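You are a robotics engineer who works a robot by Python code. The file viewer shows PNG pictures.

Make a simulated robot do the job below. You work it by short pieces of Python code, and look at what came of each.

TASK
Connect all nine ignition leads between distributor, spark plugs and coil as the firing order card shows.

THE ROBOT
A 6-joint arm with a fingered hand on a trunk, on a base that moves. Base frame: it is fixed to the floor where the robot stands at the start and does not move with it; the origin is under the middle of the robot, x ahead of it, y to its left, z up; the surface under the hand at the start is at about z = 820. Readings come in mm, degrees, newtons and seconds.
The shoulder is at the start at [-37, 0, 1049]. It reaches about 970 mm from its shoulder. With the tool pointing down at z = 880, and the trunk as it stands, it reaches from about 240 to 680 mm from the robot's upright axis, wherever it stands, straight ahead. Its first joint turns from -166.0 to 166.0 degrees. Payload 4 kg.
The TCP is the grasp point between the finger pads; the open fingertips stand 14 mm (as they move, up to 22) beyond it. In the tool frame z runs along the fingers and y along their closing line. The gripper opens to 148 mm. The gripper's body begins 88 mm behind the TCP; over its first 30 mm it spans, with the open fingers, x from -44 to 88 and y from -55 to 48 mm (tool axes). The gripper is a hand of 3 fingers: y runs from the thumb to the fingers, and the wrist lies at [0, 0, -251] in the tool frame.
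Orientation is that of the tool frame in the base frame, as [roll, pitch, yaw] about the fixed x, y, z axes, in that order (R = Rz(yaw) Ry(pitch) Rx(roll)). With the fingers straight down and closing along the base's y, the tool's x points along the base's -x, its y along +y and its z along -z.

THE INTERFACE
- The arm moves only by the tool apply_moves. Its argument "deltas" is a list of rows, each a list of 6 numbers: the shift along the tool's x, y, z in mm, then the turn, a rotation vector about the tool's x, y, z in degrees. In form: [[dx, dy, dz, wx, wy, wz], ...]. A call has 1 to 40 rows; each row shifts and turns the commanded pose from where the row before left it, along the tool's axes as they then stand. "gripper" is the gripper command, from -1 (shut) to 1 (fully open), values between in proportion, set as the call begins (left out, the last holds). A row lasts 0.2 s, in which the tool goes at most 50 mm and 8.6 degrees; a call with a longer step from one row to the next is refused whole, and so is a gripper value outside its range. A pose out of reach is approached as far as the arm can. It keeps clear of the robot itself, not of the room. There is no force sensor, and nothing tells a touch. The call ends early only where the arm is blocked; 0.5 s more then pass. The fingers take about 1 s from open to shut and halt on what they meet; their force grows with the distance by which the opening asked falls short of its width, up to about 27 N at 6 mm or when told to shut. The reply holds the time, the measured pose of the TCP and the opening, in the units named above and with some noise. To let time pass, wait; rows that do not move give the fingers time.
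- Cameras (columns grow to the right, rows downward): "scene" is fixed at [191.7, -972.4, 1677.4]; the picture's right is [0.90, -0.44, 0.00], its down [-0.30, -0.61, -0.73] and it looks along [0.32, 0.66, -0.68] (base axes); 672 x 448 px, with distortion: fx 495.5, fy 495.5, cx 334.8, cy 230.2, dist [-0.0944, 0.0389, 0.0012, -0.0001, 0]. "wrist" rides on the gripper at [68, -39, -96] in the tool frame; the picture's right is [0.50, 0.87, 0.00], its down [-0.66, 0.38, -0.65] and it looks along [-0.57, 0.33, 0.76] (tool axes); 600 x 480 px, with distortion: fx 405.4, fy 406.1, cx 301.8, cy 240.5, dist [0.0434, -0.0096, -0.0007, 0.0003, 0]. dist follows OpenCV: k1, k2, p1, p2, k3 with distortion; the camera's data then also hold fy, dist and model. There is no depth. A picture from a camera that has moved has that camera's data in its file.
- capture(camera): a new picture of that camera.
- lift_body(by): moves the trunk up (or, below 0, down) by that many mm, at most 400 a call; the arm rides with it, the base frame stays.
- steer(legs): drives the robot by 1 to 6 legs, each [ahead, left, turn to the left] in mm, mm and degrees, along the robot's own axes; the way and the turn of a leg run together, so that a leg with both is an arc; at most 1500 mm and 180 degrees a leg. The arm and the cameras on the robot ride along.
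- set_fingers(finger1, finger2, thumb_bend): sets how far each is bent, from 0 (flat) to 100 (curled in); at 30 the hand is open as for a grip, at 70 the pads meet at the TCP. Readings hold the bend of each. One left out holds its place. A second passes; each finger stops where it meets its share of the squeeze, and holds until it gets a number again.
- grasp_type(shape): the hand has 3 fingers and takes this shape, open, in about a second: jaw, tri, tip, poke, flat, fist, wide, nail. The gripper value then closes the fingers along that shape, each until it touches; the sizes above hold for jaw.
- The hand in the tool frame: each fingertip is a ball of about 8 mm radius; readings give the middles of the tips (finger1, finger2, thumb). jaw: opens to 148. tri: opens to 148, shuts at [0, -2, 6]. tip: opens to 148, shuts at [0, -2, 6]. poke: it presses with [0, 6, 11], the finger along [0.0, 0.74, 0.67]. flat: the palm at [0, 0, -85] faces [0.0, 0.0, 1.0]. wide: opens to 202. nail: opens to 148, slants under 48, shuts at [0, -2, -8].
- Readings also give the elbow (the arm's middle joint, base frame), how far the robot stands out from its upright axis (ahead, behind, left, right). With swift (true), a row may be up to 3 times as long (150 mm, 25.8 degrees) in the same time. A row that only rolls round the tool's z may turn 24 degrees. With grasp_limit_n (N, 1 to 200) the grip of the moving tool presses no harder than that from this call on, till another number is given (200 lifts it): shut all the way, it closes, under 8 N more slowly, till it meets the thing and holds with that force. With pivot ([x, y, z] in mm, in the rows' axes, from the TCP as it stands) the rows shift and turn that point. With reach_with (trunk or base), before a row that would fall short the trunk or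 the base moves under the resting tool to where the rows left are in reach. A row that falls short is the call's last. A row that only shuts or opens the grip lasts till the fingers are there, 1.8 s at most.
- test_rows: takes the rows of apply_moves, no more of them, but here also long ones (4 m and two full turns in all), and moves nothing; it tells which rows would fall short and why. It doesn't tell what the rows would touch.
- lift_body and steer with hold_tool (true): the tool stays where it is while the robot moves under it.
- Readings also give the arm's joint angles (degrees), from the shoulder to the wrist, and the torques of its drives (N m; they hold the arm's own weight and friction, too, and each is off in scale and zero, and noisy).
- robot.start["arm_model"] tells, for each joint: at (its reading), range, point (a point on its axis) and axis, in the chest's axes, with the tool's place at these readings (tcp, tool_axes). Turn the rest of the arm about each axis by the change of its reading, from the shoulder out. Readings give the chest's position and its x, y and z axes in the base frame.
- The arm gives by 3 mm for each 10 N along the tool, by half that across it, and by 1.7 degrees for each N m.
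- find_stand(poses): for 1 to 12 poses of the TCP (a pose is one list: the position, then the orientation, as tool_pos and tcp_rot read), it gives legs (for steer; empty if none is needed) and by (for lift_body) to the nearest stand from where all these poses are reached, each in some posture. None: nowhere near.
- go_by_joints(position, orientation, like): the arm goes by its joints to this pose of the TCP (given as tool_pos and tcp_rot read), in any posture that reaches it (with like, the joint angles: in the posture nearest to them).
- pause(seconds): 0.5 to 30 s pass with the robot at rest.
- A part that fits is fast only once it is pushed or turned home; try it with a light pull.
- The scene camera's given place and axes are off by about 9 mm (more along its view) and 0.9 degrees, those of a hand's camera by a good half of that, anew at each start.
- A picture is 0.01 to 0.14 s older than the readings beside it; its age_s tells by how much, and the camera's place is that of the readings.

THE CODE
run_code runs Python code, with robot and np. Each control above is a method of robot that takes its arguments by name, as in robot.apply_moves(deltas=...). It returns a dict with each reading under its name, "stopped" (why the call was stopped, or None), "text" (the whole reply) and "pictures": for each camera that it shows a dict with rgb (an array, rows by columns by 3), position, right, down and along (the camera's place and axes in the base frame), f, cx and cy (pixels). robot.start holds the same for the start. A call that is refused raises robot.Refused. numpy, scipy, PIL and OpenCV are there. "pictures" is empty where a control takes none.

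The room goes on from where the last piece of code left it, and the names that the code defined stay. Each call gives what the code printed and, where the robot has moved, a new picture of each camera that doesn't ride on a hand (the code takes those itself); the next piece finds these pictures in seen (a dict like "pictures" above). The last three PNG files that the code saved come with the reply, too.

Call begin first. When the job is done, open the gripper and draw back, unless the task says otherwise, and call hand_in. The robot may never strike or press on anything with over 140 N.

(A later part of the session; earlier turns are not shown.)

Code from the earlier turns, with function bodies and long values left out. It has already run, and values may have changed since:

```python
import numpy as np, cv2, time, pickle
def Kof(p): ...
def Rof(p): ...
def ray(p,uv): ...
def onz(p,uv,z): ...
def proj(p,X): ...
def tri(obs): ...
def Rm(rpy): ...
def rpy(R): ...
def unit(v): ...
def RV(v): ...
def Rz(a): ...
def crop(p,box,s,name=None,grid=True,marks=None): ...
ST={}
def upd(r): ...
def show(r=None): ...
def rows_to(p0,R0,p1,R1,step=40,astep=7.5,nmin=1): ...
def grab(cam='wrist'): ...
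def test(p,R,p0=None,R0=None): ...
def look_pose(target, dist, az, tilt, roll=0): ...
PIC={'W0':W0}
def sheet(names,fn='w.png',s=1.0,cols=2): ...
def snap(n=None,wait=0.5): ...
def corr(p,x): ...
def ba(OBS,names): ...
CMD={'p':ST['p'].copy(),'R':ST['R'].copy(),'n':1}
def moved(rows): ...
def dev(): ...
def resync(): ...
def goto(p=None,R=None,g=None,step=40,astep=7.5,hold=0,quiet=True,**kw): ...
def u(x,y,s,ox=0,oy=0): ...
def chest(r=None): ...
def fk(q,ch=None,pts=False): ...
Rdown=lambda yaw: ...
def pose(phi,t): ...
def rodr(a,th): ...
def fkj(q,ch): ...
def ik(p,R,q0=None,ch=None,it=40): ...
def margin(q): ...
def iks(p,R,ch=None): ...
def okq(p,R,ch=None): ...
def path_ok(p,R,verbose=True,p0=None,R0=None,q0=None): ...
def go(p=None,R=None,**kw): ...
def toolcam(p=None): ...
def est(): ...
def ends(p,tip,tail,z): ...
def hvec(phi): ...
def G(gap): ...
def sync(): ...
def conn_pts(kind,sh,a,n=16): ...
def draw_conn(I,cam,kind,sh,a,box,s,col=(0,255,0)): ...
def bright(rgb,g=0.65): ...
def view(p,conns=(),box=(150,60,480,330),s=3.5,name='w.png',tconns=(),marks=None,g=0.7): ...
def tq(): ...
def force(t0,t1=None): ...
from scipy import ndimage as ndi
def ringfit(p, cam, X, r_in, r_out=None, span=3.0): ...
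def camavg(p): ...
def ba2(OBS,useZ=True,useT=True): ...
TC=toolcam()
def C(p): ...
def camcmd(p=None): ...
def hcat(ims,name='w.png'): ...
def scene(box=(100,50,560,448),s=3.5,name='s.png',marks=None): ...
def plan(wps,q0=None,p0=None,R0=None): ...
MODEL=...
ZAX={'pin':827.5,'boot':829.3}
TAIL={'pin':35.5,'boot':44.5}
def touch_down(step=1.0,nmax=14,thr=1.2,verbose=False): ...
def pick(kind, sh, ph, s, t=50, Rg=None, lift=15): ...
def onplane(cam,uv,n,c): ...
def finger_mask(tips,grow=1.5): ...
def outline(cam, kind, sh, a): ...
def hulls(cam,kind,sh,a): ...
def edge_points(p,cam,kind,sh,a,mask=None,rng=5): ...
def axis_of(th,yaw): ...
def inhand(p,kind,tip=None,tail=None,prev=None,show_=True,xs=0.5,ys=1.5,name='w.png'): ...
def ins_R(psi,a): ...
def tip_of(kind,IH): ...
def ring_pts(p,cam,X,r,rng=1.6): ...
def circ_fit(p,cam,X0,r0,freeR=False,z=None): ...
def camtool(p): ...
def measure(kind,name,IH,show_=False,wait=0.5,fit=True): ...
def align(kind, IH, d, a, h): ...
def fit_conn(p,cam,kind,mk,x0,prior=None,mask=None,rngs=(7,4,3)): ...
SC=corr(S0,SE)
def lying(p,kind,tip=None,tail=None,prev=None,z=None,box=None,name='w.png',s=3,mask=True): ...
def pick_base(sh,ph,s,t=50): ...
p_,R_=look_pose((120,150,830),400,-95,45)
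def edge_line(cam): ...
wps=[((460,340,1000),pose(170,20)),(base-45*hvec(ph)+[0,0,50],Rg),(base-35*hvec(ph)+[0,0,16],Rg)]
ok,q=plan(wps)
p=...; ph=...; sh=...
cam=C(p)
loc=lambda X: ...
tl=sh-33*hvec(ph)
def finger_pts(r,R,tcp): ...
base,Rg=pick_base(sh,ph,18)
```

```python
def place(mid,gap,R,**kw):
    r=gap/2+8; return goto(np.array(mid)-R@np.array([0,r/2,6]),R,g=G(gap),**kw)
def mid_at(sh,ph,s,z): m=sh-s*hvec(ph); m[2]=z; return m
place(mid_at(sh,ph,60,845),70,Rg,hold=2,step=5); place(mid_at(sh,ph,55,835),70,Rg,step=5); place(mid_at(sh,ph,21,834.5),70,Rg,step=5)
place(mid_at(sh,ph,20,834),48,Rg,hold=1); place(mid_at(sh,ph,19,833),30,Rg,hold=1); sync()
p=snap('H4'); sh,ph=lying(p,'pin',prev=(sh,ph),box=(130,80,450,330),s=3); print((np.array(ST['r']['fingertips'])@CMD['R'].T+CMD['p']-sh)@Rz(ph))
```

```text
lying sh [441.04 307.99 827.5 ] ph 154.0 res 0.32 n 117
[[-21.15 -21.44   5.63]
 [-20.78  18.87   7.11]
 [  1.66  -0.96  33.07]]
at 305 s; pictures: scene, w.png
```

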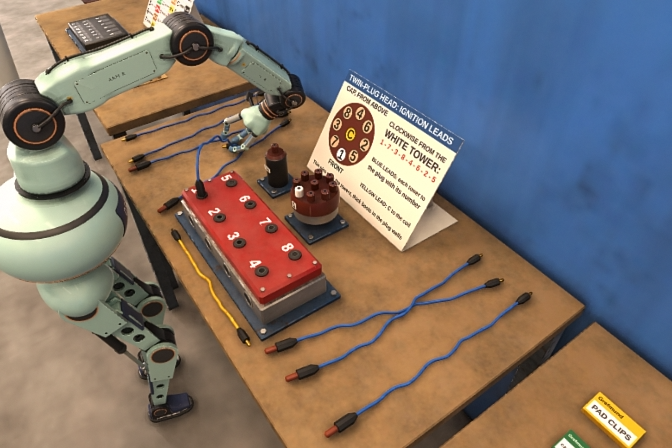

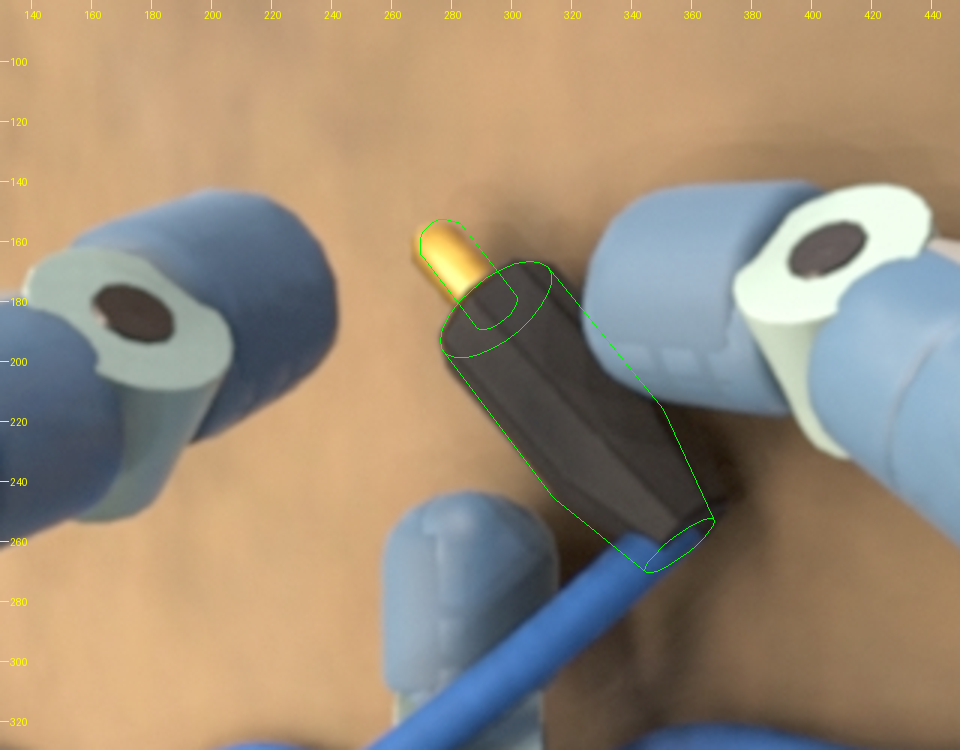

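```python
A=onz(C(p),(275,159),827.5);B=onz(C(p),(360,256),827.5); ph=np.degrees(np.arctan2(*(A-B)[1::-1])); sh=B+35.5*hvec(ph); print(sh,ph,np.linalg.norm(A-B))
def close_low(kind,sh,ph,s,Rg,extra=1.3):
    gap={'pin':26,'boot':29}[kind]
    place(mid_at(sh,ph,s+1.5,833),gap,Rg,hold=2,step=5); print('pre',ST['r']['fingertips'])
    F,t0=touch_down(step=0.8,thr=2.5); print('contact',round(CMD['p'][2],1),F)
    goto(CMD['p']+[0,0,-extra]); print(force(t0)); goto(g=-1,hold=4); print('closed',force(t0),ST['r']['finger_gap'],ST['r']['bend'],ST['r']['fingertips'])
Rg=pose(ph,50); close_low('pin',sh,ph,17.5,Rg)
goto(CMD['p']+[0,0,15],step=3); p=snap('H5'); show(); IH=inhand(p,'pin',(258,156),(335,265))
```

```text
[440.96 308.43 827.5 ] 157.40648723665868 48.05866922942135
pre [[18.7, 10.6, 6.3], [-18.8, 11.1, 6.5], [0.1, -21.7, 6.5]]
contact 837.1 [0.42 0.   4.03]
[-0.69  0.69  6.05]
closed [-2.43 -0.3   2.11] 11.9 [68.0, 67.0, 68.0] [[13.1, 5.0, 3.8], [-13.3, 5.0, 4.7], [-0.7, -7.5, 3.7]]
t 315.5 pos [454.9, 301.6, 852.4] rot [-130.0, 0.0, 67.3] gap 11.9 bend [68.0, 67.0, 68.0] 
  tips [[13.4, 6.0, 3.7], [-13.3, 5.0, 4.7], [-0.7, -7.5, 3.7]] 
  q [-9.5, 69.3, 0.0, 61.2, 23.6, 89.9, 22.6] base [6.4, 115.2, -0.0] trunk [-310.0, 7.0]
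inhand sh [-0.11 -4.55 18.29] theta 38.6 yaw -0.0 tip [ -0.11 -12.97  28.84] res 0.30 n 46 | finger s [17.99 16.58  9.56] up [ 0.85  1.01 11.41]
at 316 s; pictures: scene, w.png
```

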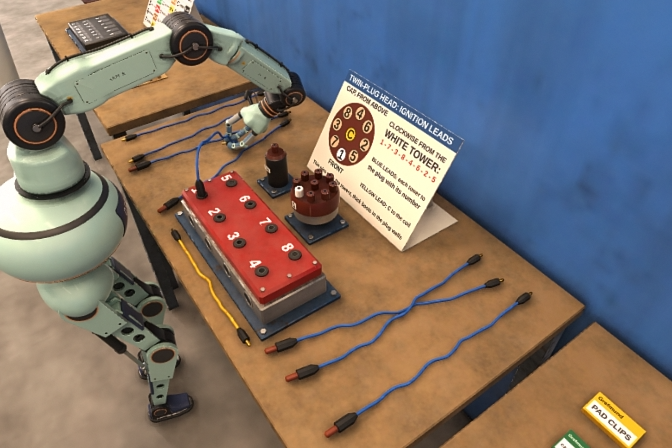

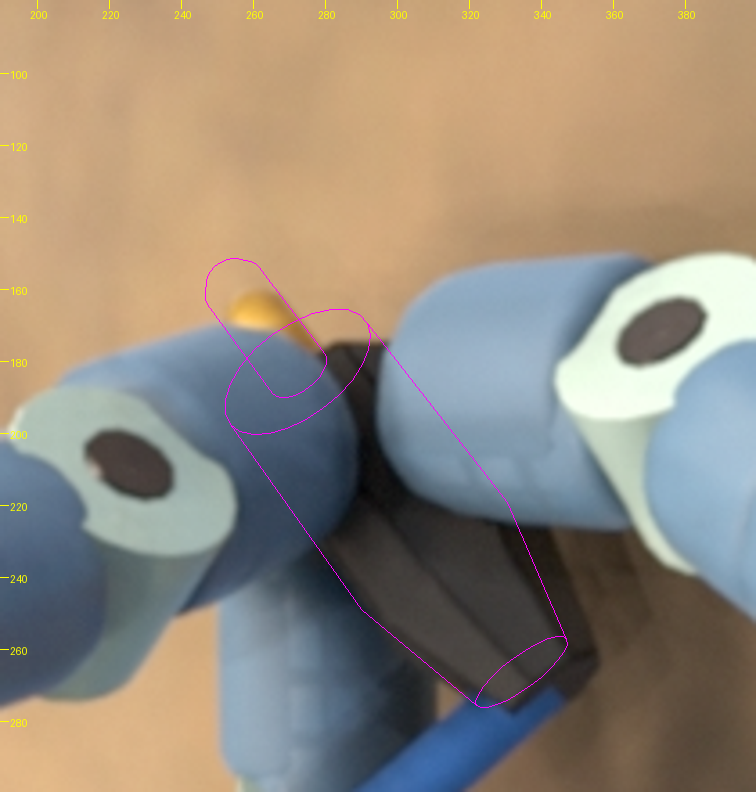

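```python
IH=inhand(p,'pin',(259,163),(343,273))
```

```text
inhand sh [-0.11 -1.34 15.1 ] theta 41.2 yaw -0.0 tip [ -0.11 -10.24  25.25] res 0.18 n 69 | finger s [13.41 12.    4.52] up [ 1.99  2.08 12.14]
at 316 s; pictures: w.png
```

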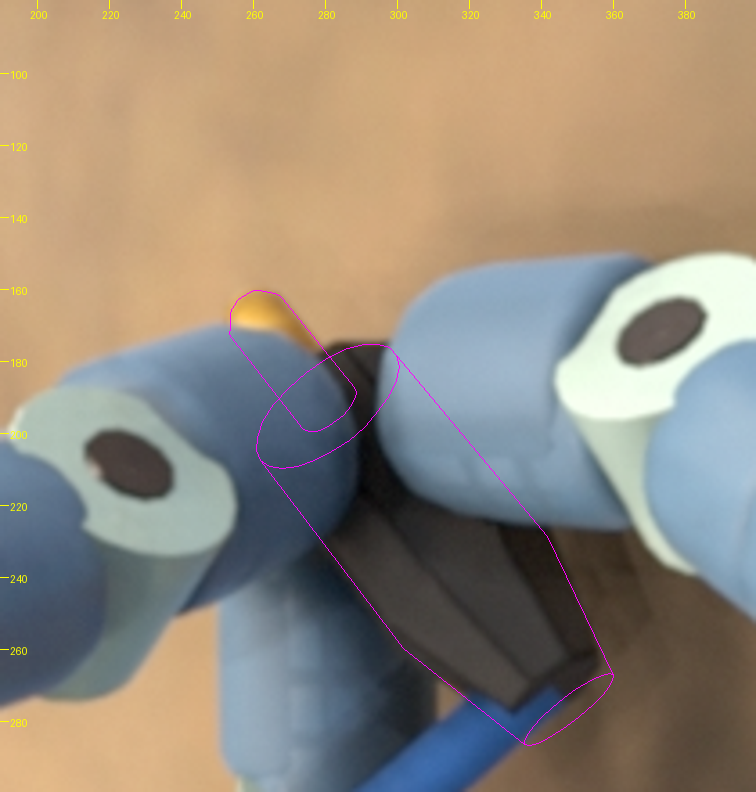

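```python
goto(CMD['p']+[0,0,-13.5],step=3); goto(CMD['p']+[0,0,2],g=G(30),hold=3); goto(CMD['p']+[0,0,3]); sync()
p=snap('H4'); sh,ph=lying(p,'pin',prev=(sh,ph),box=(150,100,430,310),s=3.4); print((np.array(ST['r']['fingertips'])@CMD['R'].T+CMD['p']-sh)@Rz(ph))
```

```text
lying sh [443.18 306.   827.5 ] ph 155.7 res 0.33 n 102
[[-17.35 -21.19   1.96]
 [-18.62  19.19   2.59]
 [  4.49  -0.47  27.92]]
at 319 s; pictures: scene, w.png
```

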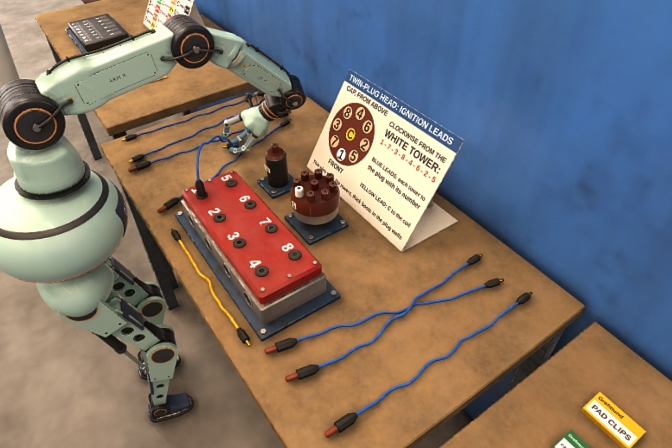

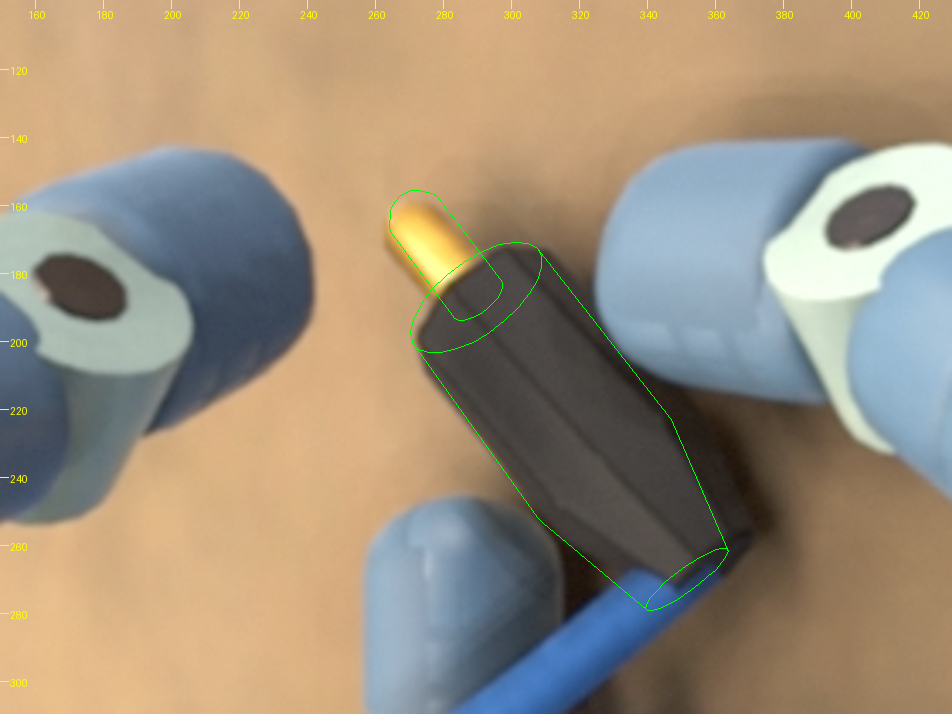

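```python
def feat(p):
    if 'feat' not in p:
        im=cv2.GaussianBlur(p['rgb'].astype(np.float32),(0,0),0.8);R_,G_,B_=im[...,0],im[...,1],im[...,2]
        p['feat']=np.dstack([0.55*np.sqrt(im.mean(2)/255),0.6*(R_-B_)/(R_+B_+25),0.6*(R_-G_)/(R_+G_+25)])
        p['cab']=cv2.dilate((((B_-R_)/(R_+B_+25)>0.40)&(B_>G_*1.45)).astype(np.uint8),np.ones((7,7),np.uint8))
    return p['feat'],p['cab']
def edge_points(p,cam,kind,sh,a,mask=None,rng=5):
    im,cab=feat(p);O,H=outline(cam,kind,sh,a);E=[];ts=np.arange(-rng-.75,rng+.76,.25)
    for p_,n_,k in O:
        if not(12<p_[0]<587 and 12<p_[1]<467): continue
        if mask is not None and mask[int(p_[1]),int(p_[0])]: continue
        xy=p_+np.outer(ts,n_);v=np.array([ndi.map_coordinates(im[...,c],[xy[:,1],xy[:,0]],order=1) for c in range(3)])
        g=np.linalg.norm(v[:,6:]-v[:,:-6],axis=0);tt=ts[3:-3];j=int(np.argmax(g*(1-0.25*(tt/rng)**2)));e=p_+n_*tt[j]
        if g[j]>0.02 and 0<j<len(g)-1 and not cab[int(e[1]),int(e[0])] and not(mask is not None and mask[int(e[1]),int(e[0])]): E.append((e,k,min(1,g[j]/0.06)))
    return E
# fit the pin model's sizes on clean pictures
MODEL['pin']=[(-13.0,2.0),(-12,3.05),(0,3.05),(0,7.9),(22.5,7.9),(35.0,4.6)];TAIL['pin']=35
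ims=[]
for n,tip,tail in [('E3',(268,163),(349,272)),('E5',(264,165),(346,275)),('J0',(423,215),(383,303)),('H4',(270,163),(358,265))]:
    sh_,ph_=lying(PIC[n],'pin',tip,tail,name=None);c=proj(C(n),sh_-10*hvec(ph_)); ims.append(view(PIC[n],[('pin',sh_,hvec(ph_))],box=(c[0]-65,c[1]-75,c[0]+65,c[1]+75),s=3.5,name=None))
hcat(ims); sh,ph=sh_,ph_
```

```text
len 49.1 lying sh [189.47 162.97 827.5 ] ph -164.6 res 0.26 n 119
len 49.4 lying sh [188.99 162.07 827.5 ] ph -164.6 res 0.31 n 116
len 50.6 lying sh [443.44 307.92 827.5 ] ph 158.8 res 0.31 n 147
len 48.4 lying sh [443.19 305.28 827.5 ] ph 158.6 res 0.33 n 130
at 319 s; pictures: w.png
```

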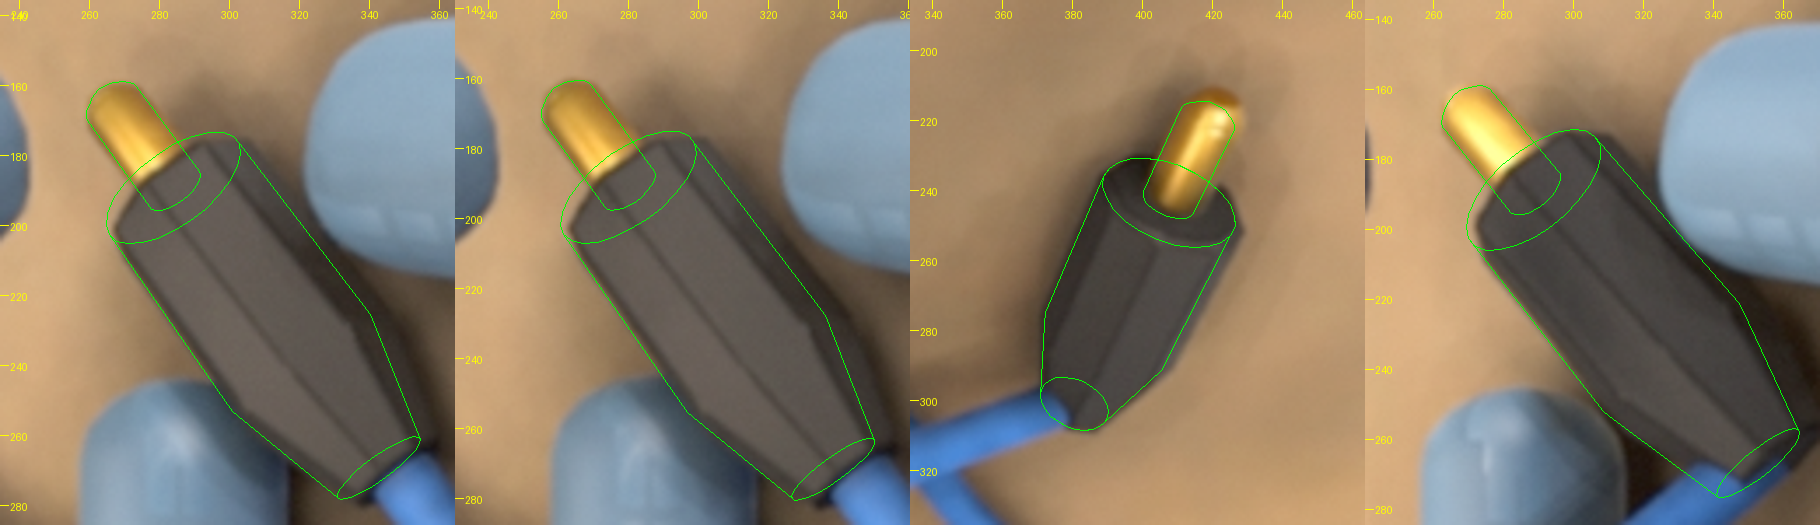

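```python
MODEL['pin']=[(-13.3,2.0),(-12.2,3.15),(0,3.15),(0,8.2),(22.5,8.2),(35.3,5.0)];TAIL['pin']=35.3;ZAX['pin']=827.8
def fs(tag=''): print(tag,ST['r']['finger_gap'],ST['r']['bend'],ST['r']['fingertips'])
Rg=pose(ph,50)
place(mid_at(sh,ph,22,833),26,Rg,hold=2,step=5)
F,t0=touch_down(step=0.8,thr=2.0); print('contact',round(CMD['p'][2],1),F); goto(CMD['p']+[0,0,-1.0]); fs('down')
for b in (65,66.5,68,70):
    upd(robot.set_fingers(finger1=b,finger2=b)); fs('side %.1f'%b); print('   F',force(t0))
p=snap('H5'); IH=inhand(p,'pin',(256,158),(340,265))
```

```text
contact 838.7 [ 0.89 -0.15  2.57]
down 26.5 [63.0, 63.0, 63.0] [[18.5, 9.7, 5.0], [-17.5, 8.9, 6.1], [-0.1, -21.0, 6.5]]
side 65.0 22.6 [62.0, 68.0, 63.0] [[20.5, 10.3, 5.2], [-9.3, 10.1, 4.4], [-0.1, -21.0, 6.5]]
   F [-1.64 -1.95  5.74]
side 66.5 19.1 [64.0, 66.0, 63.0] [[16.5, 9.6, 7.9], [-12.1, 11.1, 6.1], [-0.1, -21.0, 6.5]]
   F [-0.12 -1.81  7.3 ]
side 68.0 11.4 [69.0, 63.0, 63.0] [[9.8, 3.1, 5.7], [-18.4, 7.6, 8.2], [-0.1, -21.0, 6.5]]
   F [-1.07  1.23  4.36]
side 70.0 13.7 [67.0, 64.0, 63.0] [[11.4, 5.9, 8.6], [-15.8, 8.1, 7.9], [-0.1, -21.0, 6.5]]
   F [ 1.41 -0.1   4.58]
inhand sh [-1.35 -3.44 17.13] theta 41.6 yaw -0.0 tip [ -1.36 -12.27  27.08] res 0.34 n 75 | finger s [12.58 14.55 -3.7 ] up [-1.33 -2.51 20.19]
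at 329 s; pictures: scene, w.png
```

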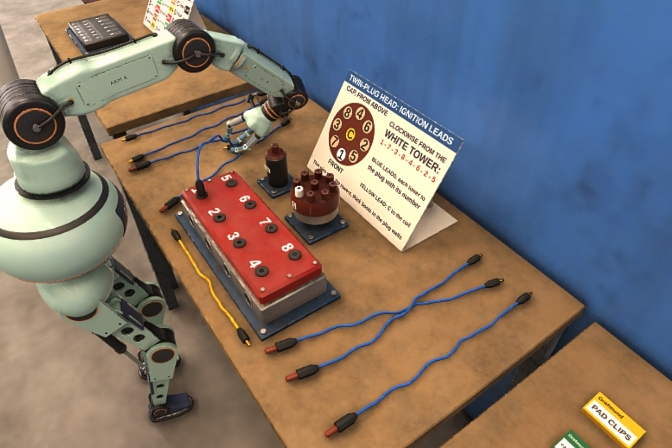

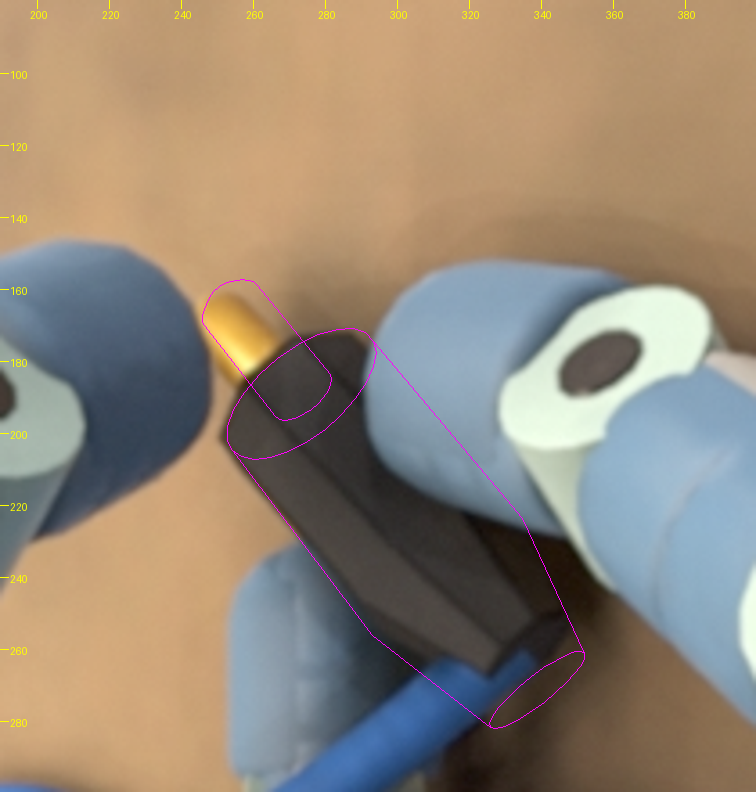

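```python
def to_tool(p,sh,a):
    cam,t,R=camtool(p); return R.T@(sh-t),R.T@a
def best_inhand(p,kind,inits,name=None):
    import io,contextlib
    best=None
    for ini in inits:
        with contextlib.redirect_stdout(io.StringIO()): IH=inhand(p,kind,prev=ini,show_=False)
        sc=score(p,TC,kind,*IH,finger_mask(p['tips']))
        if best is None or sc>best[0]: best=(sc,IH)
    print('score %.0f'%best[0],end=' '); return inhand(p,kind,prev=best[1],show_=name is not None,name=name)
def score(p,cam,kind,sh,a,mask):
    E=edge_points(p,cam,kind,sh,a,mask,2);H=hulls(cam,kind,sh,a)
    return sum(w*(2 if k==0 else 1)*np.exp(-(cv2.pointPolygonTest(H[k],(float(e[0]),float(e[1])),True)/1.0)**2) for e,k,w in E)
def inits_for(p,kind,ss,ths=(36,41),ups=(1,)):
    gc=(p['tips'][0]+p['tips'][1])/2;out=[]
    for s in ss:
        for th in ths:
            for up in ups:
                a=axis_of(th,0);out.append((gc+a*s-np.cross([1,0,0],a)*up,a))
    return out
def best_lying(p,kind,sh,ph,name=None,**kw):
    import io,contextlib
    best=None
    for d,l,dp in [(0,0,0),(3,0,0),(-3,0,0),(0,2.5,0),(0,-2.5,0),(0,0,6),(0,0,-6)]:
        with contextlib.redirect_stdout(io.StringIO()): r=lying(p,kind,prev=(sh+d*hvec(ph)+l*hvec(ph+90),ph+dp),name=None)
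        sc=score(p,C(p),kind,r[0],hvec(r[1]),finger_mask(p['tips']))
        if best is None or sc>best[0]: best=(sc,r)
    print('score %.0f'%best[0],end=' '); return lying(p,kind,prev=best[1],name=name,**kw)
goto(CMD['p']+[0,0,2.5],g=G(34),hold=3); goto(CMD['p']+[0,0,4]); sync()
p=snap('H4'); sh,ph=best_lying(p,'pin',sh,ph); I1=view(p,[('pin',sh,hvec(ph))],box=(220,120,390,300),s=3.5,name=None)
Rg=pose(ph,50)
place(mid_at(sh,ph,22.5,833),28,Rg,hold=2,step=5)
F,t0=touch_down(step=0.8,thr=1.2); print('contact',round(CMD['p'][2],1),F); fs('down')
goto(CMD['p']+[0,0,-1.3],g=G(21),hold=3); fs('21'); print(force(t0)); goto(g=-1,hold=3); fs('shut'); print(force(t0))
goto(CMD['p']+[0,0,12],step=3); p=snap('H5'); fs('up'); IH=best_inhand(p,'pin',inits_for(p,'pin',(13,16,19))); I2=view(p,tconns=[('pin',)+IH],box=(220,120,390,300),s=3.5,name=None)
p=snap('H6',5); fs('5s'); IH=inhand(p,'pin',prev=IH,show_=False); hcat([I1,I2,view(p,tconns=[('pin',)+IH],box=(220,120,390,300),s=3.5,name=None)])
```

```text
score 114 lying sh [445.98 302.08 827.8 ] ph 157.3 res 0.32 n 135
contact 839.9 [1.13 0.18 2.05]
down 27.2 [62.0, 63.0, 62.0] [[18.3, 11.6, 6.4], [-18.6, 9.7, 6.2], [-0.3, -21.9, 6.6]]
21 19.6 [64.0, 63.0, 64.0] [[17.0, 10.2, 6.5], [-16.8, 10.1, 7.4], [0.3, -19.6, 7.2]]
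[-1.15  0.48  3.34]
shut 7.6 [67.0, 67.0, 69.0] [[12.4, 6.0, 5.8], [-13.2, 5.0, 5.9], [0.1, -6.7, 4.9]]
[-0.56  0.17  1.01]
up 7.2 [67.0, 67.0, 70.0] [[13.9, 5.7, 5.4], [-13.2, 5.0, 5.9], [0.0, -5.7, 3.8]]
score 90 inhand sh [ 0.21 -2.58 18.63] theta 37.3 yaw -0.0 tip [  0.21 -10.64  29.21] res 0.24 n 77 | finger s [15.55 14.72  9.91] up [ 1.43  1.69 11.47]
5s 7.1 [67.0, 67.0, 71.0] [[13.9, 5.7, 5.4], [-13.2, 5.0, 5.9], [0.0, -5.7, 3.8]]
inhand sh [ 0.21 -2.25 18.64] theta 37.7 yaw -0.0 tip [  0.21 -10.38  29.16] res 0.23 n 80 | finger s [15.33 14.51  9.62] up [ 1.81  2.06 11.81]
at 346 s; pictures: scene, w.png
```

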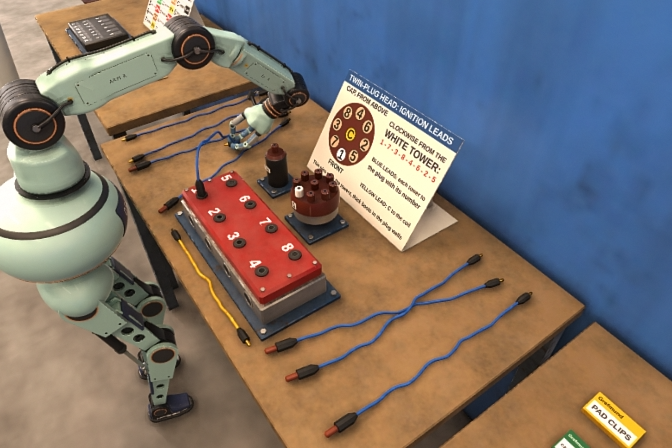

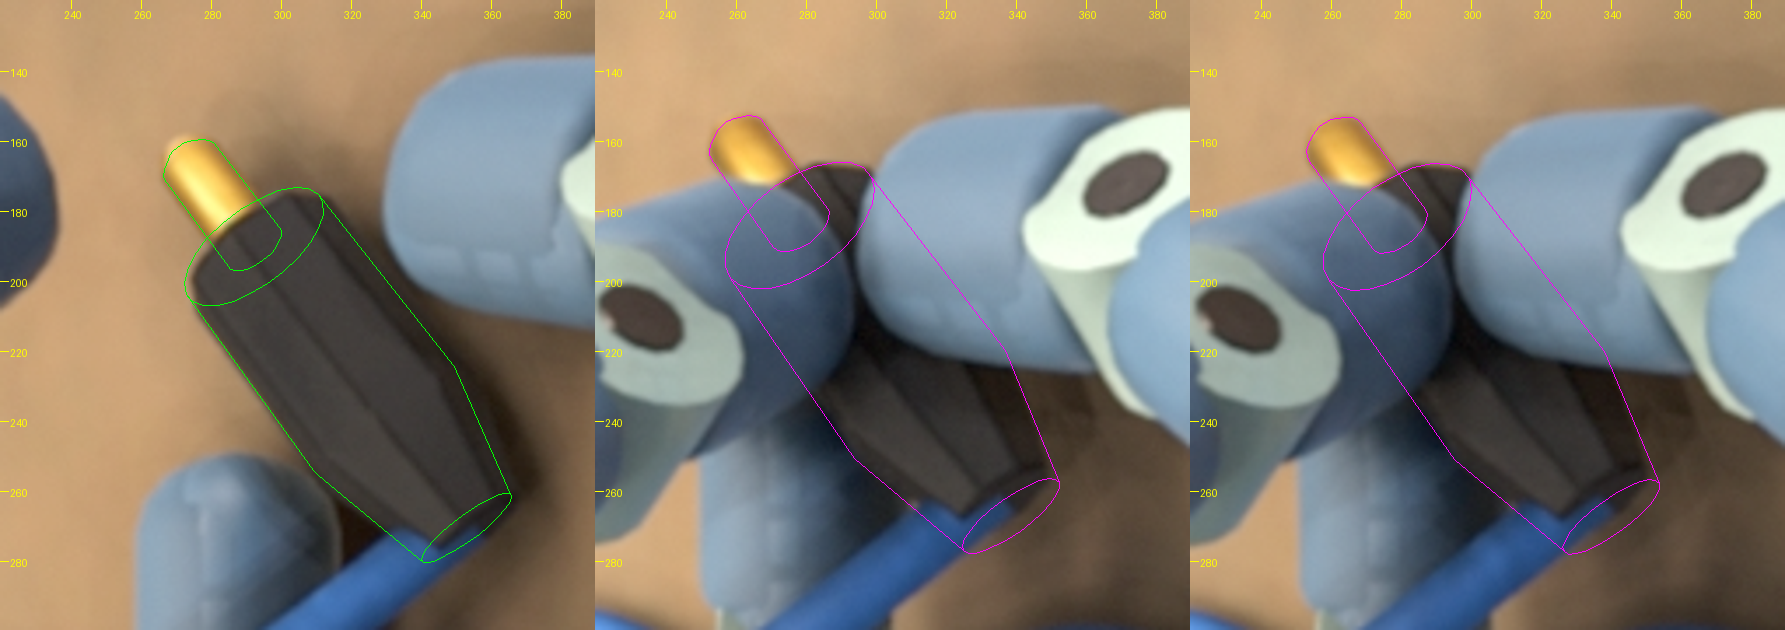

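```python
def putdown(dz):
    goto(CMD['p']+[0,0,-dz],step=3); goto(CMD['p']+[0,0,2],g=G(34),hold=3); goto(CMD['p']+[0,0,4]); sync()
def close2(kind,sh,ph,s,Rg,ask,press=1.2,extra=1.5):
    place(mid_at(sh,ph,s+4.5,833),{'pin':28,'boot':32}[kind],Rg,hold=2,step=5)
    F,t0=touch_down(step=0.8,thr=press); print('contact',round(CMD['p'][2],1),F)
    goto(CMD['p']+[0,0,-extra],g=G(ask),hold=3); fs('ask')
    if ST['r']['fingertips'][2][1]<-14.5: goto(g=G(ask-3.1),hold=3); fs('ask2')
    goto(g=-1,hold=3); fs('shut'); print(force(t0))
putdown(11)
p=snap('H4'); sh,ph=best_lying(p,'pin',sh,ph); I1=view(p,[('pin',sh,hvec(ph))],box=(220,120,390,300),s=3.5,name=None)
Rg=pose(ph,50); close2('pin',sh,ph,18,Rg,18)
goto(CMD['p']+[0,0,12],step=3); p=snap('H5'); fs('up'); IH=best_inhand(p,'pin',inits_for(p,'pin',(13,16,19))); I2=view(p,tconns=[('pin',)+IH],box=(220,120,390,300),s=3.5,name=None)
p=snap('H6',8); fs('8s'); IH=inhand(p,'pin',prev=IH,show_=False); hcat([I1,I2,view(p,tconns=[('pin',)+IH],box=(220,120,390,300),s=3.5,name=None)])
```

```text
score 118 lying sh [448.29 298.86 827.8 ] ph 159.5 res 0.28 n 121
contact 841.5 [-0.23  0.15  1.3 ]
ask 19.2 [68.0, 68.0, 66.0] [[13.4, 4.1, 4.3], [-15.2, 3.5, 3.6], [0.3, -9.4, 2.2]]
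shut 15.0 [70.0, 70.0, 69.0] [[10.7, 1.2, 3.0], [-11.9, -0.5, 3.1], [0.0, -1.6, -0.3]]
[ 0.14 -0.12  0.8 ]
up 14.2 [70.0, 70.0, 69.0] [[10.7, 1.2, 3.0], [-11.9, -0.5, 3.1], [-0.4, -0.6, -1.2]]
score 38 inhand sh [-0.44 -6.72 11.96] theta 42.3 yaw 0.0 tip [ -0.44 -15.67  21.8 ] res 0.19 n 31 | finger s [11.96 10.75 13.86] up [0.17 1.36 4.33]
8s 14.2 [70.0, 70.0, 69.0] [[10.7, 1.2, 3.0], [-11.9, -0.5, 3.1], [-0.4, -0.6, -1.2]]
inhand sh [-0.44 -6.67 12.02] theta 42.4 yaw 0.0 tip [ -0.44 -15.64  21.84] res 0.19 n 33 | finger s [11.97 10.75 13.85] up [0.28 1.47 4.44]
at 365 s; pictures: scene, w.png
```

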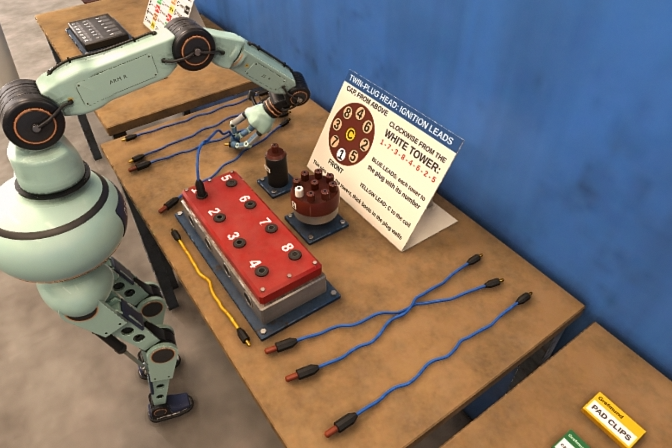

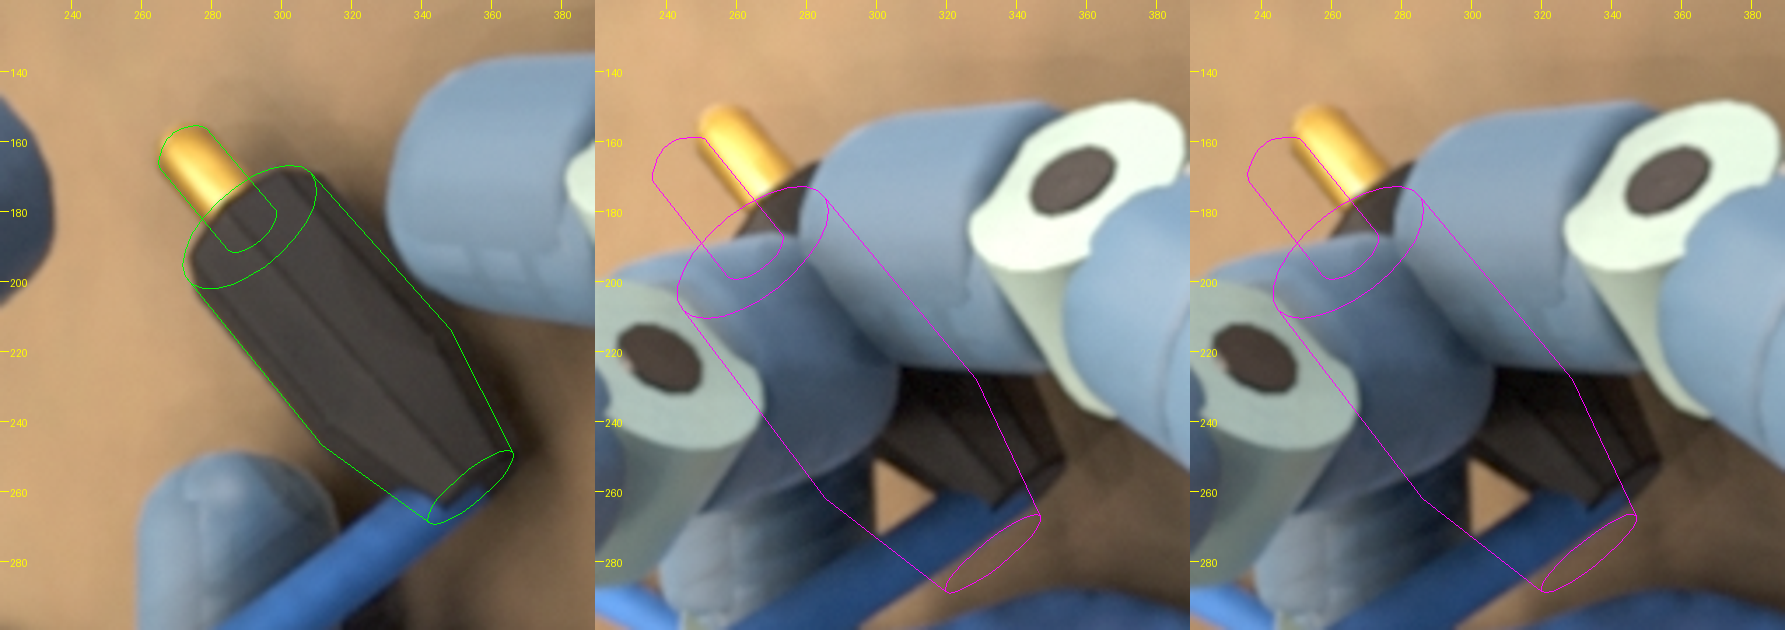

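```python
goto(CMD['p']+40*hvec(ph),step=6); sh=sh+40*hvec(ph); putdown(11)
p=snap('H4'); sh,ph=best_lying(p,'pin',sh,ph); I1=view(p,[('pin',sh,hvec(ph))],box=(220,120,390,300),s=3.5,name=None)
def close2(kind,sh,ph,s,Rg,ask,press=1.2,extra=1.5,shut=False):
    place(mid_at(sh,ph,s+4.5,833),{'pin':28,'boot':32}[kind],Rg,hold=2,step=5)
    F,t0=touch_down(step=0.8,thr=press); print('contact',round(CMD['p'][2],1),F,dev()[0])
    goto(CMD['p']+[0,0,-extra],g=G(ask),hold=3); fs('ask')
    if ST['r']['fingertips'][2][1]<-14.5: goto(g=G(ask-3.1),hold=3); fs('ask2')
    if shut: goto(g=-1,hold=3); fs('shut')
    print(force(t0))
Rg=pose(ph,50); close2('pin',sh,ph,18,Rg,18)
goto(CMD['p']+[0,0,12],step=3); p=snap('H5'); fs('up'); IH=best_inhand(p,'pin',inits_for(p,'pin',(13,16,19),ups=(0,3))); I2=view(p,tconns=[('pin',)+IH],box=(220,120,390,300),s=3.5,name=None)
p=snap('H6',8); fs('8s'); IH=inhand(p,'pin',prev=IH,show_=False); hcat([I1,I2,view(p,tconns=[('pin',)+IH],box=(220,120,390,300),s=3.5,name=None)])
```

```text
score 117 lying sh [411.12 310.95 827.8 ] ph 164.7 res 0.27 n 126
contact 839.1 [ 0.14 -0.02  1.46] [-1.53  0.74  2.32]
ask 17.4 [65.0, 65.0, 65.0] [[14.8, 7.9, 6.2], [-16.0, 8.5, 6.1], [-0.6, -17.0, 5.9]]
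ask2 14.2 [65.0, 65.0, 66.0] [[15.5, 8.0, 7.1], [-14.8, 8.0, 6.9], [-0.6, -16.2, 6.3]]
[-0.27 -0.21  1.42]
up 14.3 [65.0, 65.0, 66.0] [[13.9, 7.4, 7.1], [-13.8, 7.1, 5.6], [-0.6, -16.2, 6.3]]
score 58 inhand sh [-0.09 -3.64 15.6 ] theta 48.7 yaw -0.0 tip [ -0.09 -13.64  24.37] res 0.15 n 56 | finger s [13.91 14.67 -3.3 ] up [-0.9   0.43 15.27]
8s 15.1 [66.0, 66.0, 66.0] [[13.2, 8.3, 6.3], [-13.8, 7.8, 6.0], [-0.6, -16.2, 6.3]]
inhand sh [-0.3  -3.31 14.74] theta 49.0 yaw -0.0 tip [ -0.3  -13.35  23.46] res 0.22 n 54 | finger s [14.3  14.12 -4.19] up [-1.24 -0.69 14.83]
at 387 s; pictures: scene, w.png
```

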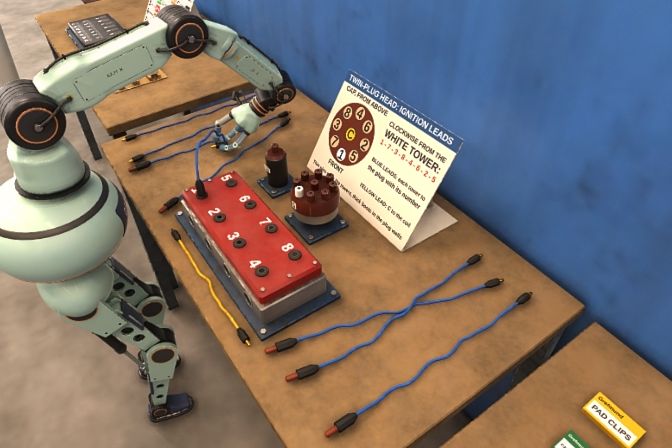

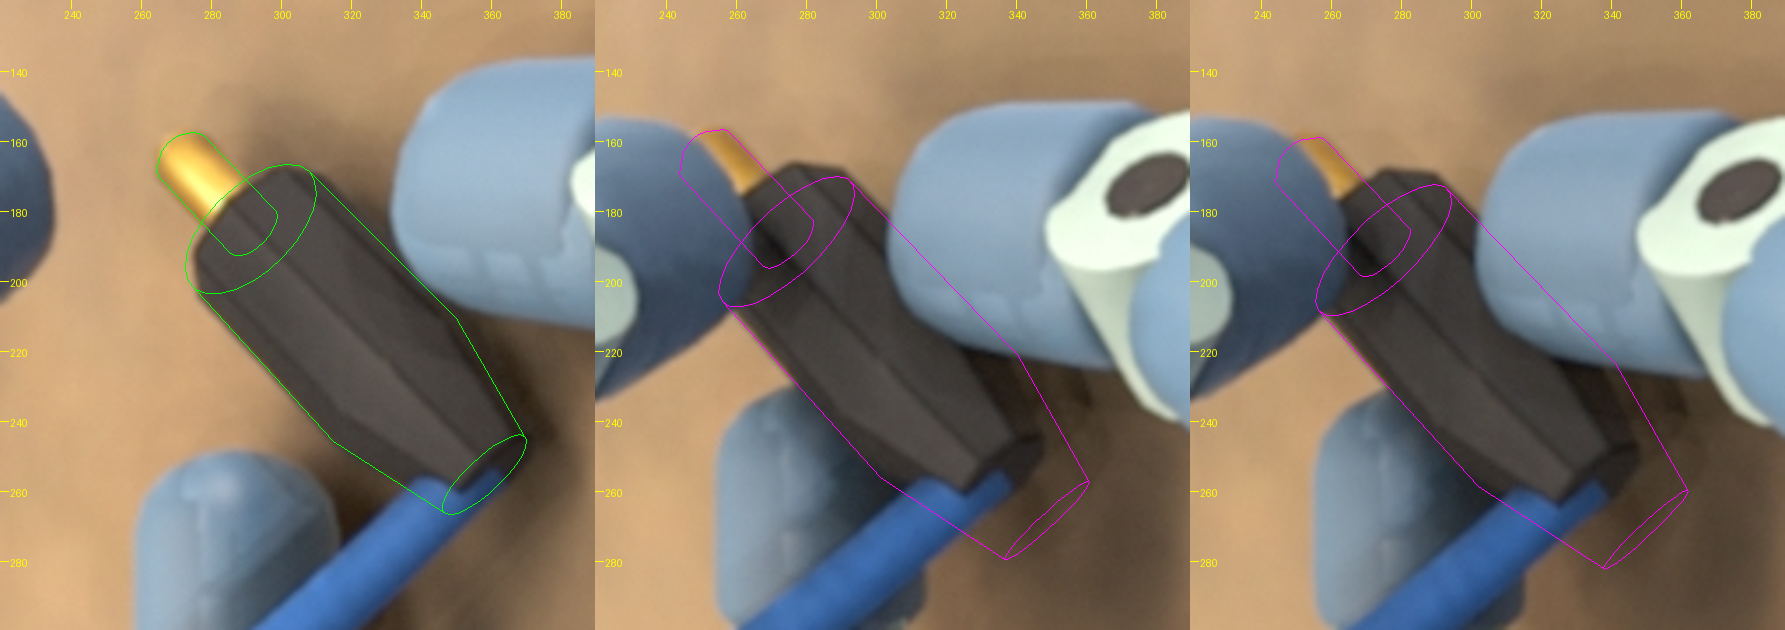

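```python
putdown(11)
p=snap('H4'); sh,ph=best_lying(p,'pin',sh,ph); I1=view(p,[('pin',sh,hvec(ph))],box=(220,120,390,300),s=3.5,name=None)
def close3(kind,sh,ph,s,Rg,lim,press=1.5,extra=2.0):
    place(mid_at(sh,ph,s+4.0,833),{'pin':28,'boot':32}[kind],Rg,hold=2,step=5)
    F,t0=touch_down(step=0.8,thr=press); print('contact',round(CMD['p'][2],1),F,dev()[0])
    goto(CMD['p']+[0,0,-extra],g=-1,hold=5,grasp_limit_n=lim); fs('shut'); print(force(t0))
Rg=pose(ph,50); close3('pin',sh,ph,18,Rg,10)
goto(CMD['p']+[0,0,12],step=3); p=snap('H5'); fs('up'); IH=best_inhand(p,'pin',inits_for(p,'pin',(13,16,19),ups=(0,3))); I2=view(p,tconns=[('pin',)+IH],box=(220,120,390,300),s=3.5,name=None)
p=snap('H6',8); fs('8s'); IH=inhand(p,'pin',prev=IH,show_=False); hcat([I1,I2,view(p,tconns=[('pin',)+IH],box=(220,120,390,300),s=3.5,name=None)])
```

```text
score 121 lying sh [415.11 306.43 827.8 ] ph 172.0 res 0.24 n 126
contact 839.9 [ 0.29 -0.06  2.27] [ 0.15 -1.01  1.12]
shut 12.0 [67.0, 66.0, 68.0] [[13.2, 7.1, 5.6], [-15.1, 7.4, 5.3], [0.2, -10.4, 4.6]]
[ 0.25 -0.2   0.77]
up 11.8 [67.0, 66.0, 68.0] [[13.2, 5.9, 5.5], [-13.4, 6.6, 4.8], [-0.2, -9.3, 5.4]]
score 26 inhand sh [-0.1 -6.8 14. ] theta 51.9 yaw -0.0 tip [ -0.1  -17.27  22.2 ] res 0.26 n 43 | finger s [15.24 16.22  3.34] up [-1.15 -1.03  8.31]
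8s 11.6 [67.0, 66.0, 69.0] [[13.2, 7.3, 4.4], [-13.9, 8.3, 5.0], [0.0, -8.3, 5.1]]
inhand sh [-0.21 -6.66 13.08] theta 56.9 yaw -0.0 tip [ -0.21 -17.8   20.34] res 0.33 n 37 | finger s [16.44 16.95  2.99] up [-0.36 -1.41  7.58]
at 407 s; pictures: scene, w.png
```

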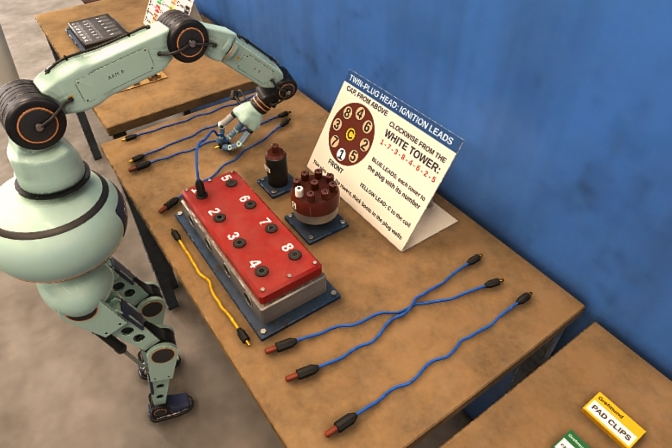

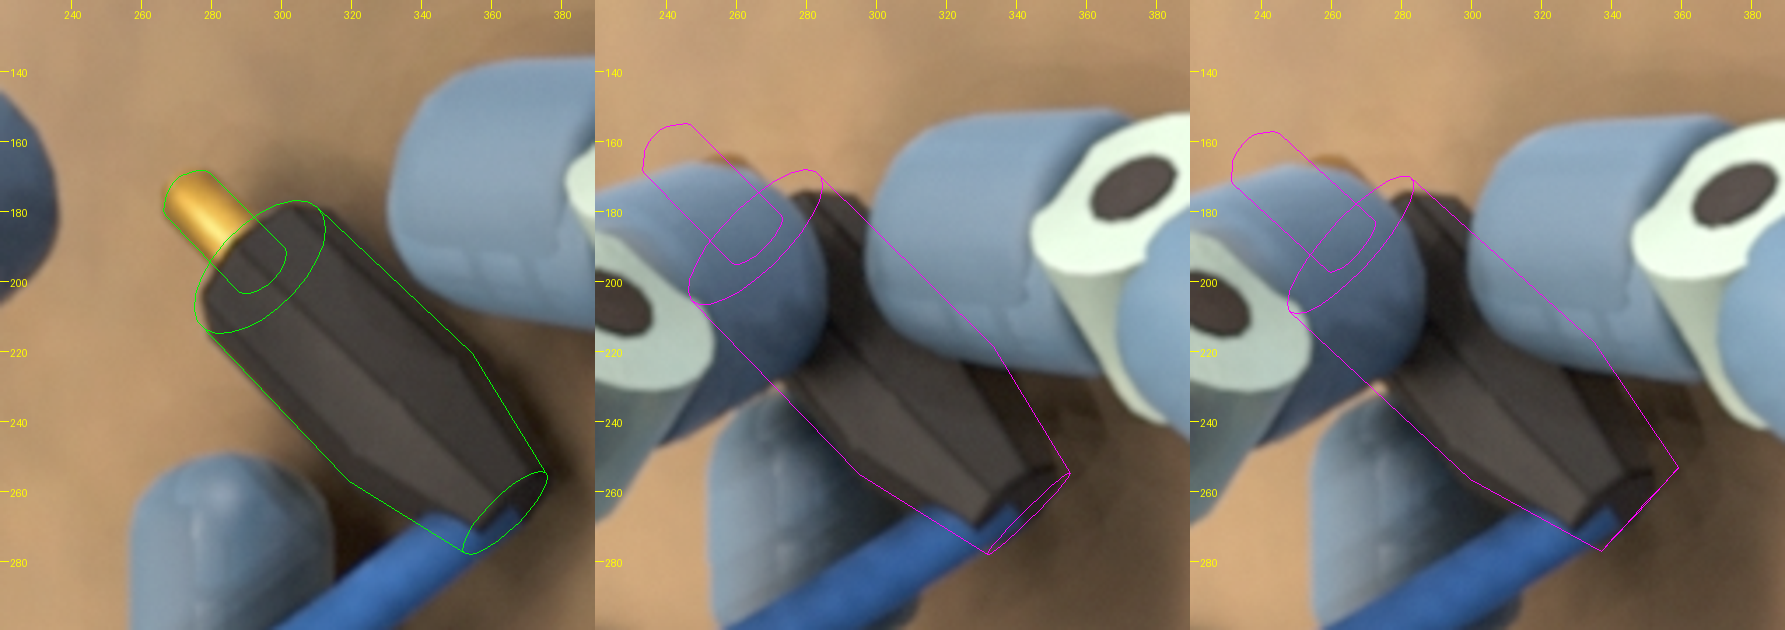

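```python
R_=pose(178,50); go((280,262,CMD['p'][2]+6),R_,step=8,astep=3); sync()
goto((280,262,845)); F,t0=touch_down(step=1,thr=1.0); print(CMD['p'],F)
goto(CMD['p']+[0,0,2],g=G(40),hold=3,grasp_limit_n=200); goto(CMD['p']+[0,0,6]); sync()
p=snap('H4'); view(p,box=(100,60,480,380),s=2.7);
```

```text
[280.  262.  840.6] [0.21 0.27 1.44]
at 416 s; pictures: scene, w.png
```

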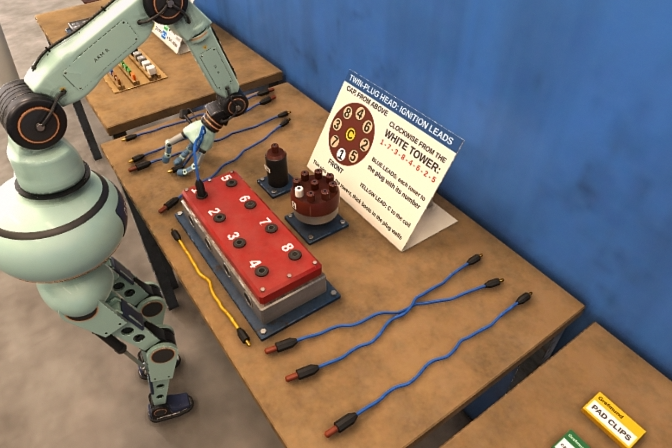

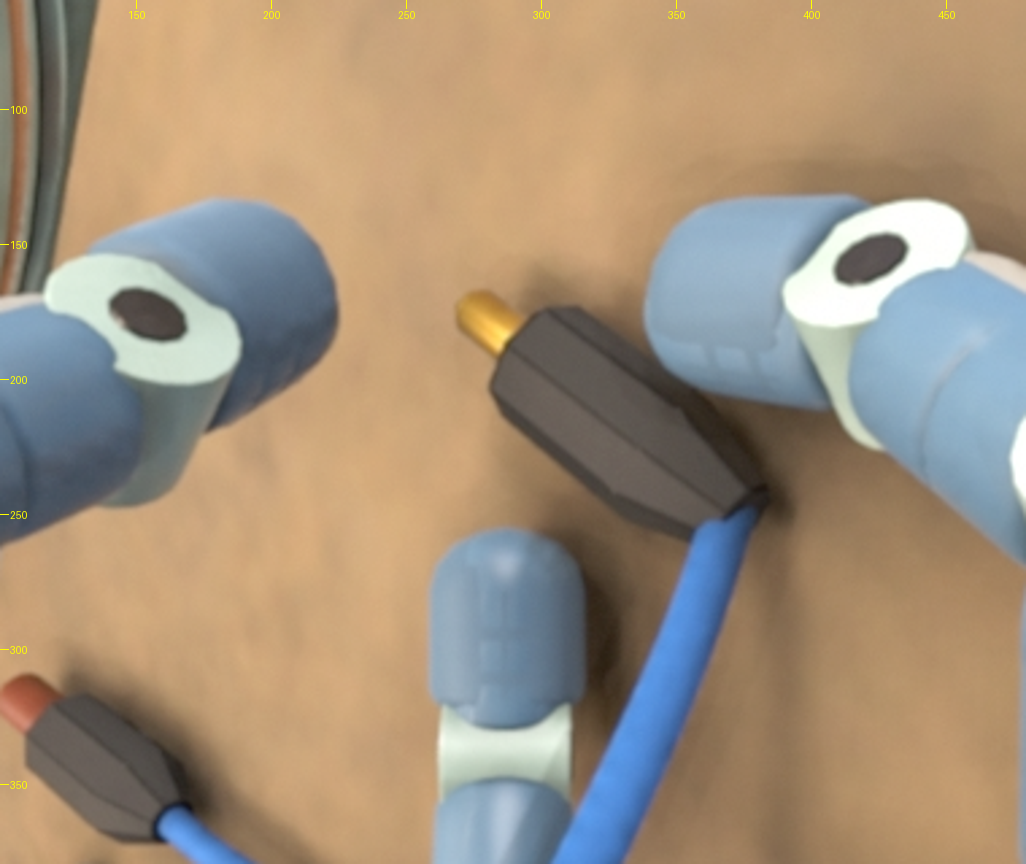

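```python
goto(CMD['p']+[0,0,4],g=G(60),hold=1)
goto(CMD['p']-hvec(178)*70+[0,0,25],step=8); p=snap('H3'); I1=view(p,box=(0,0,600,480),s=1.6,name=None); s_=scene(name=None); hcat([I1,crop(s_,(130,90,270,220),6)])
```

```text
at 420 s; pictures: scene, w.png
```

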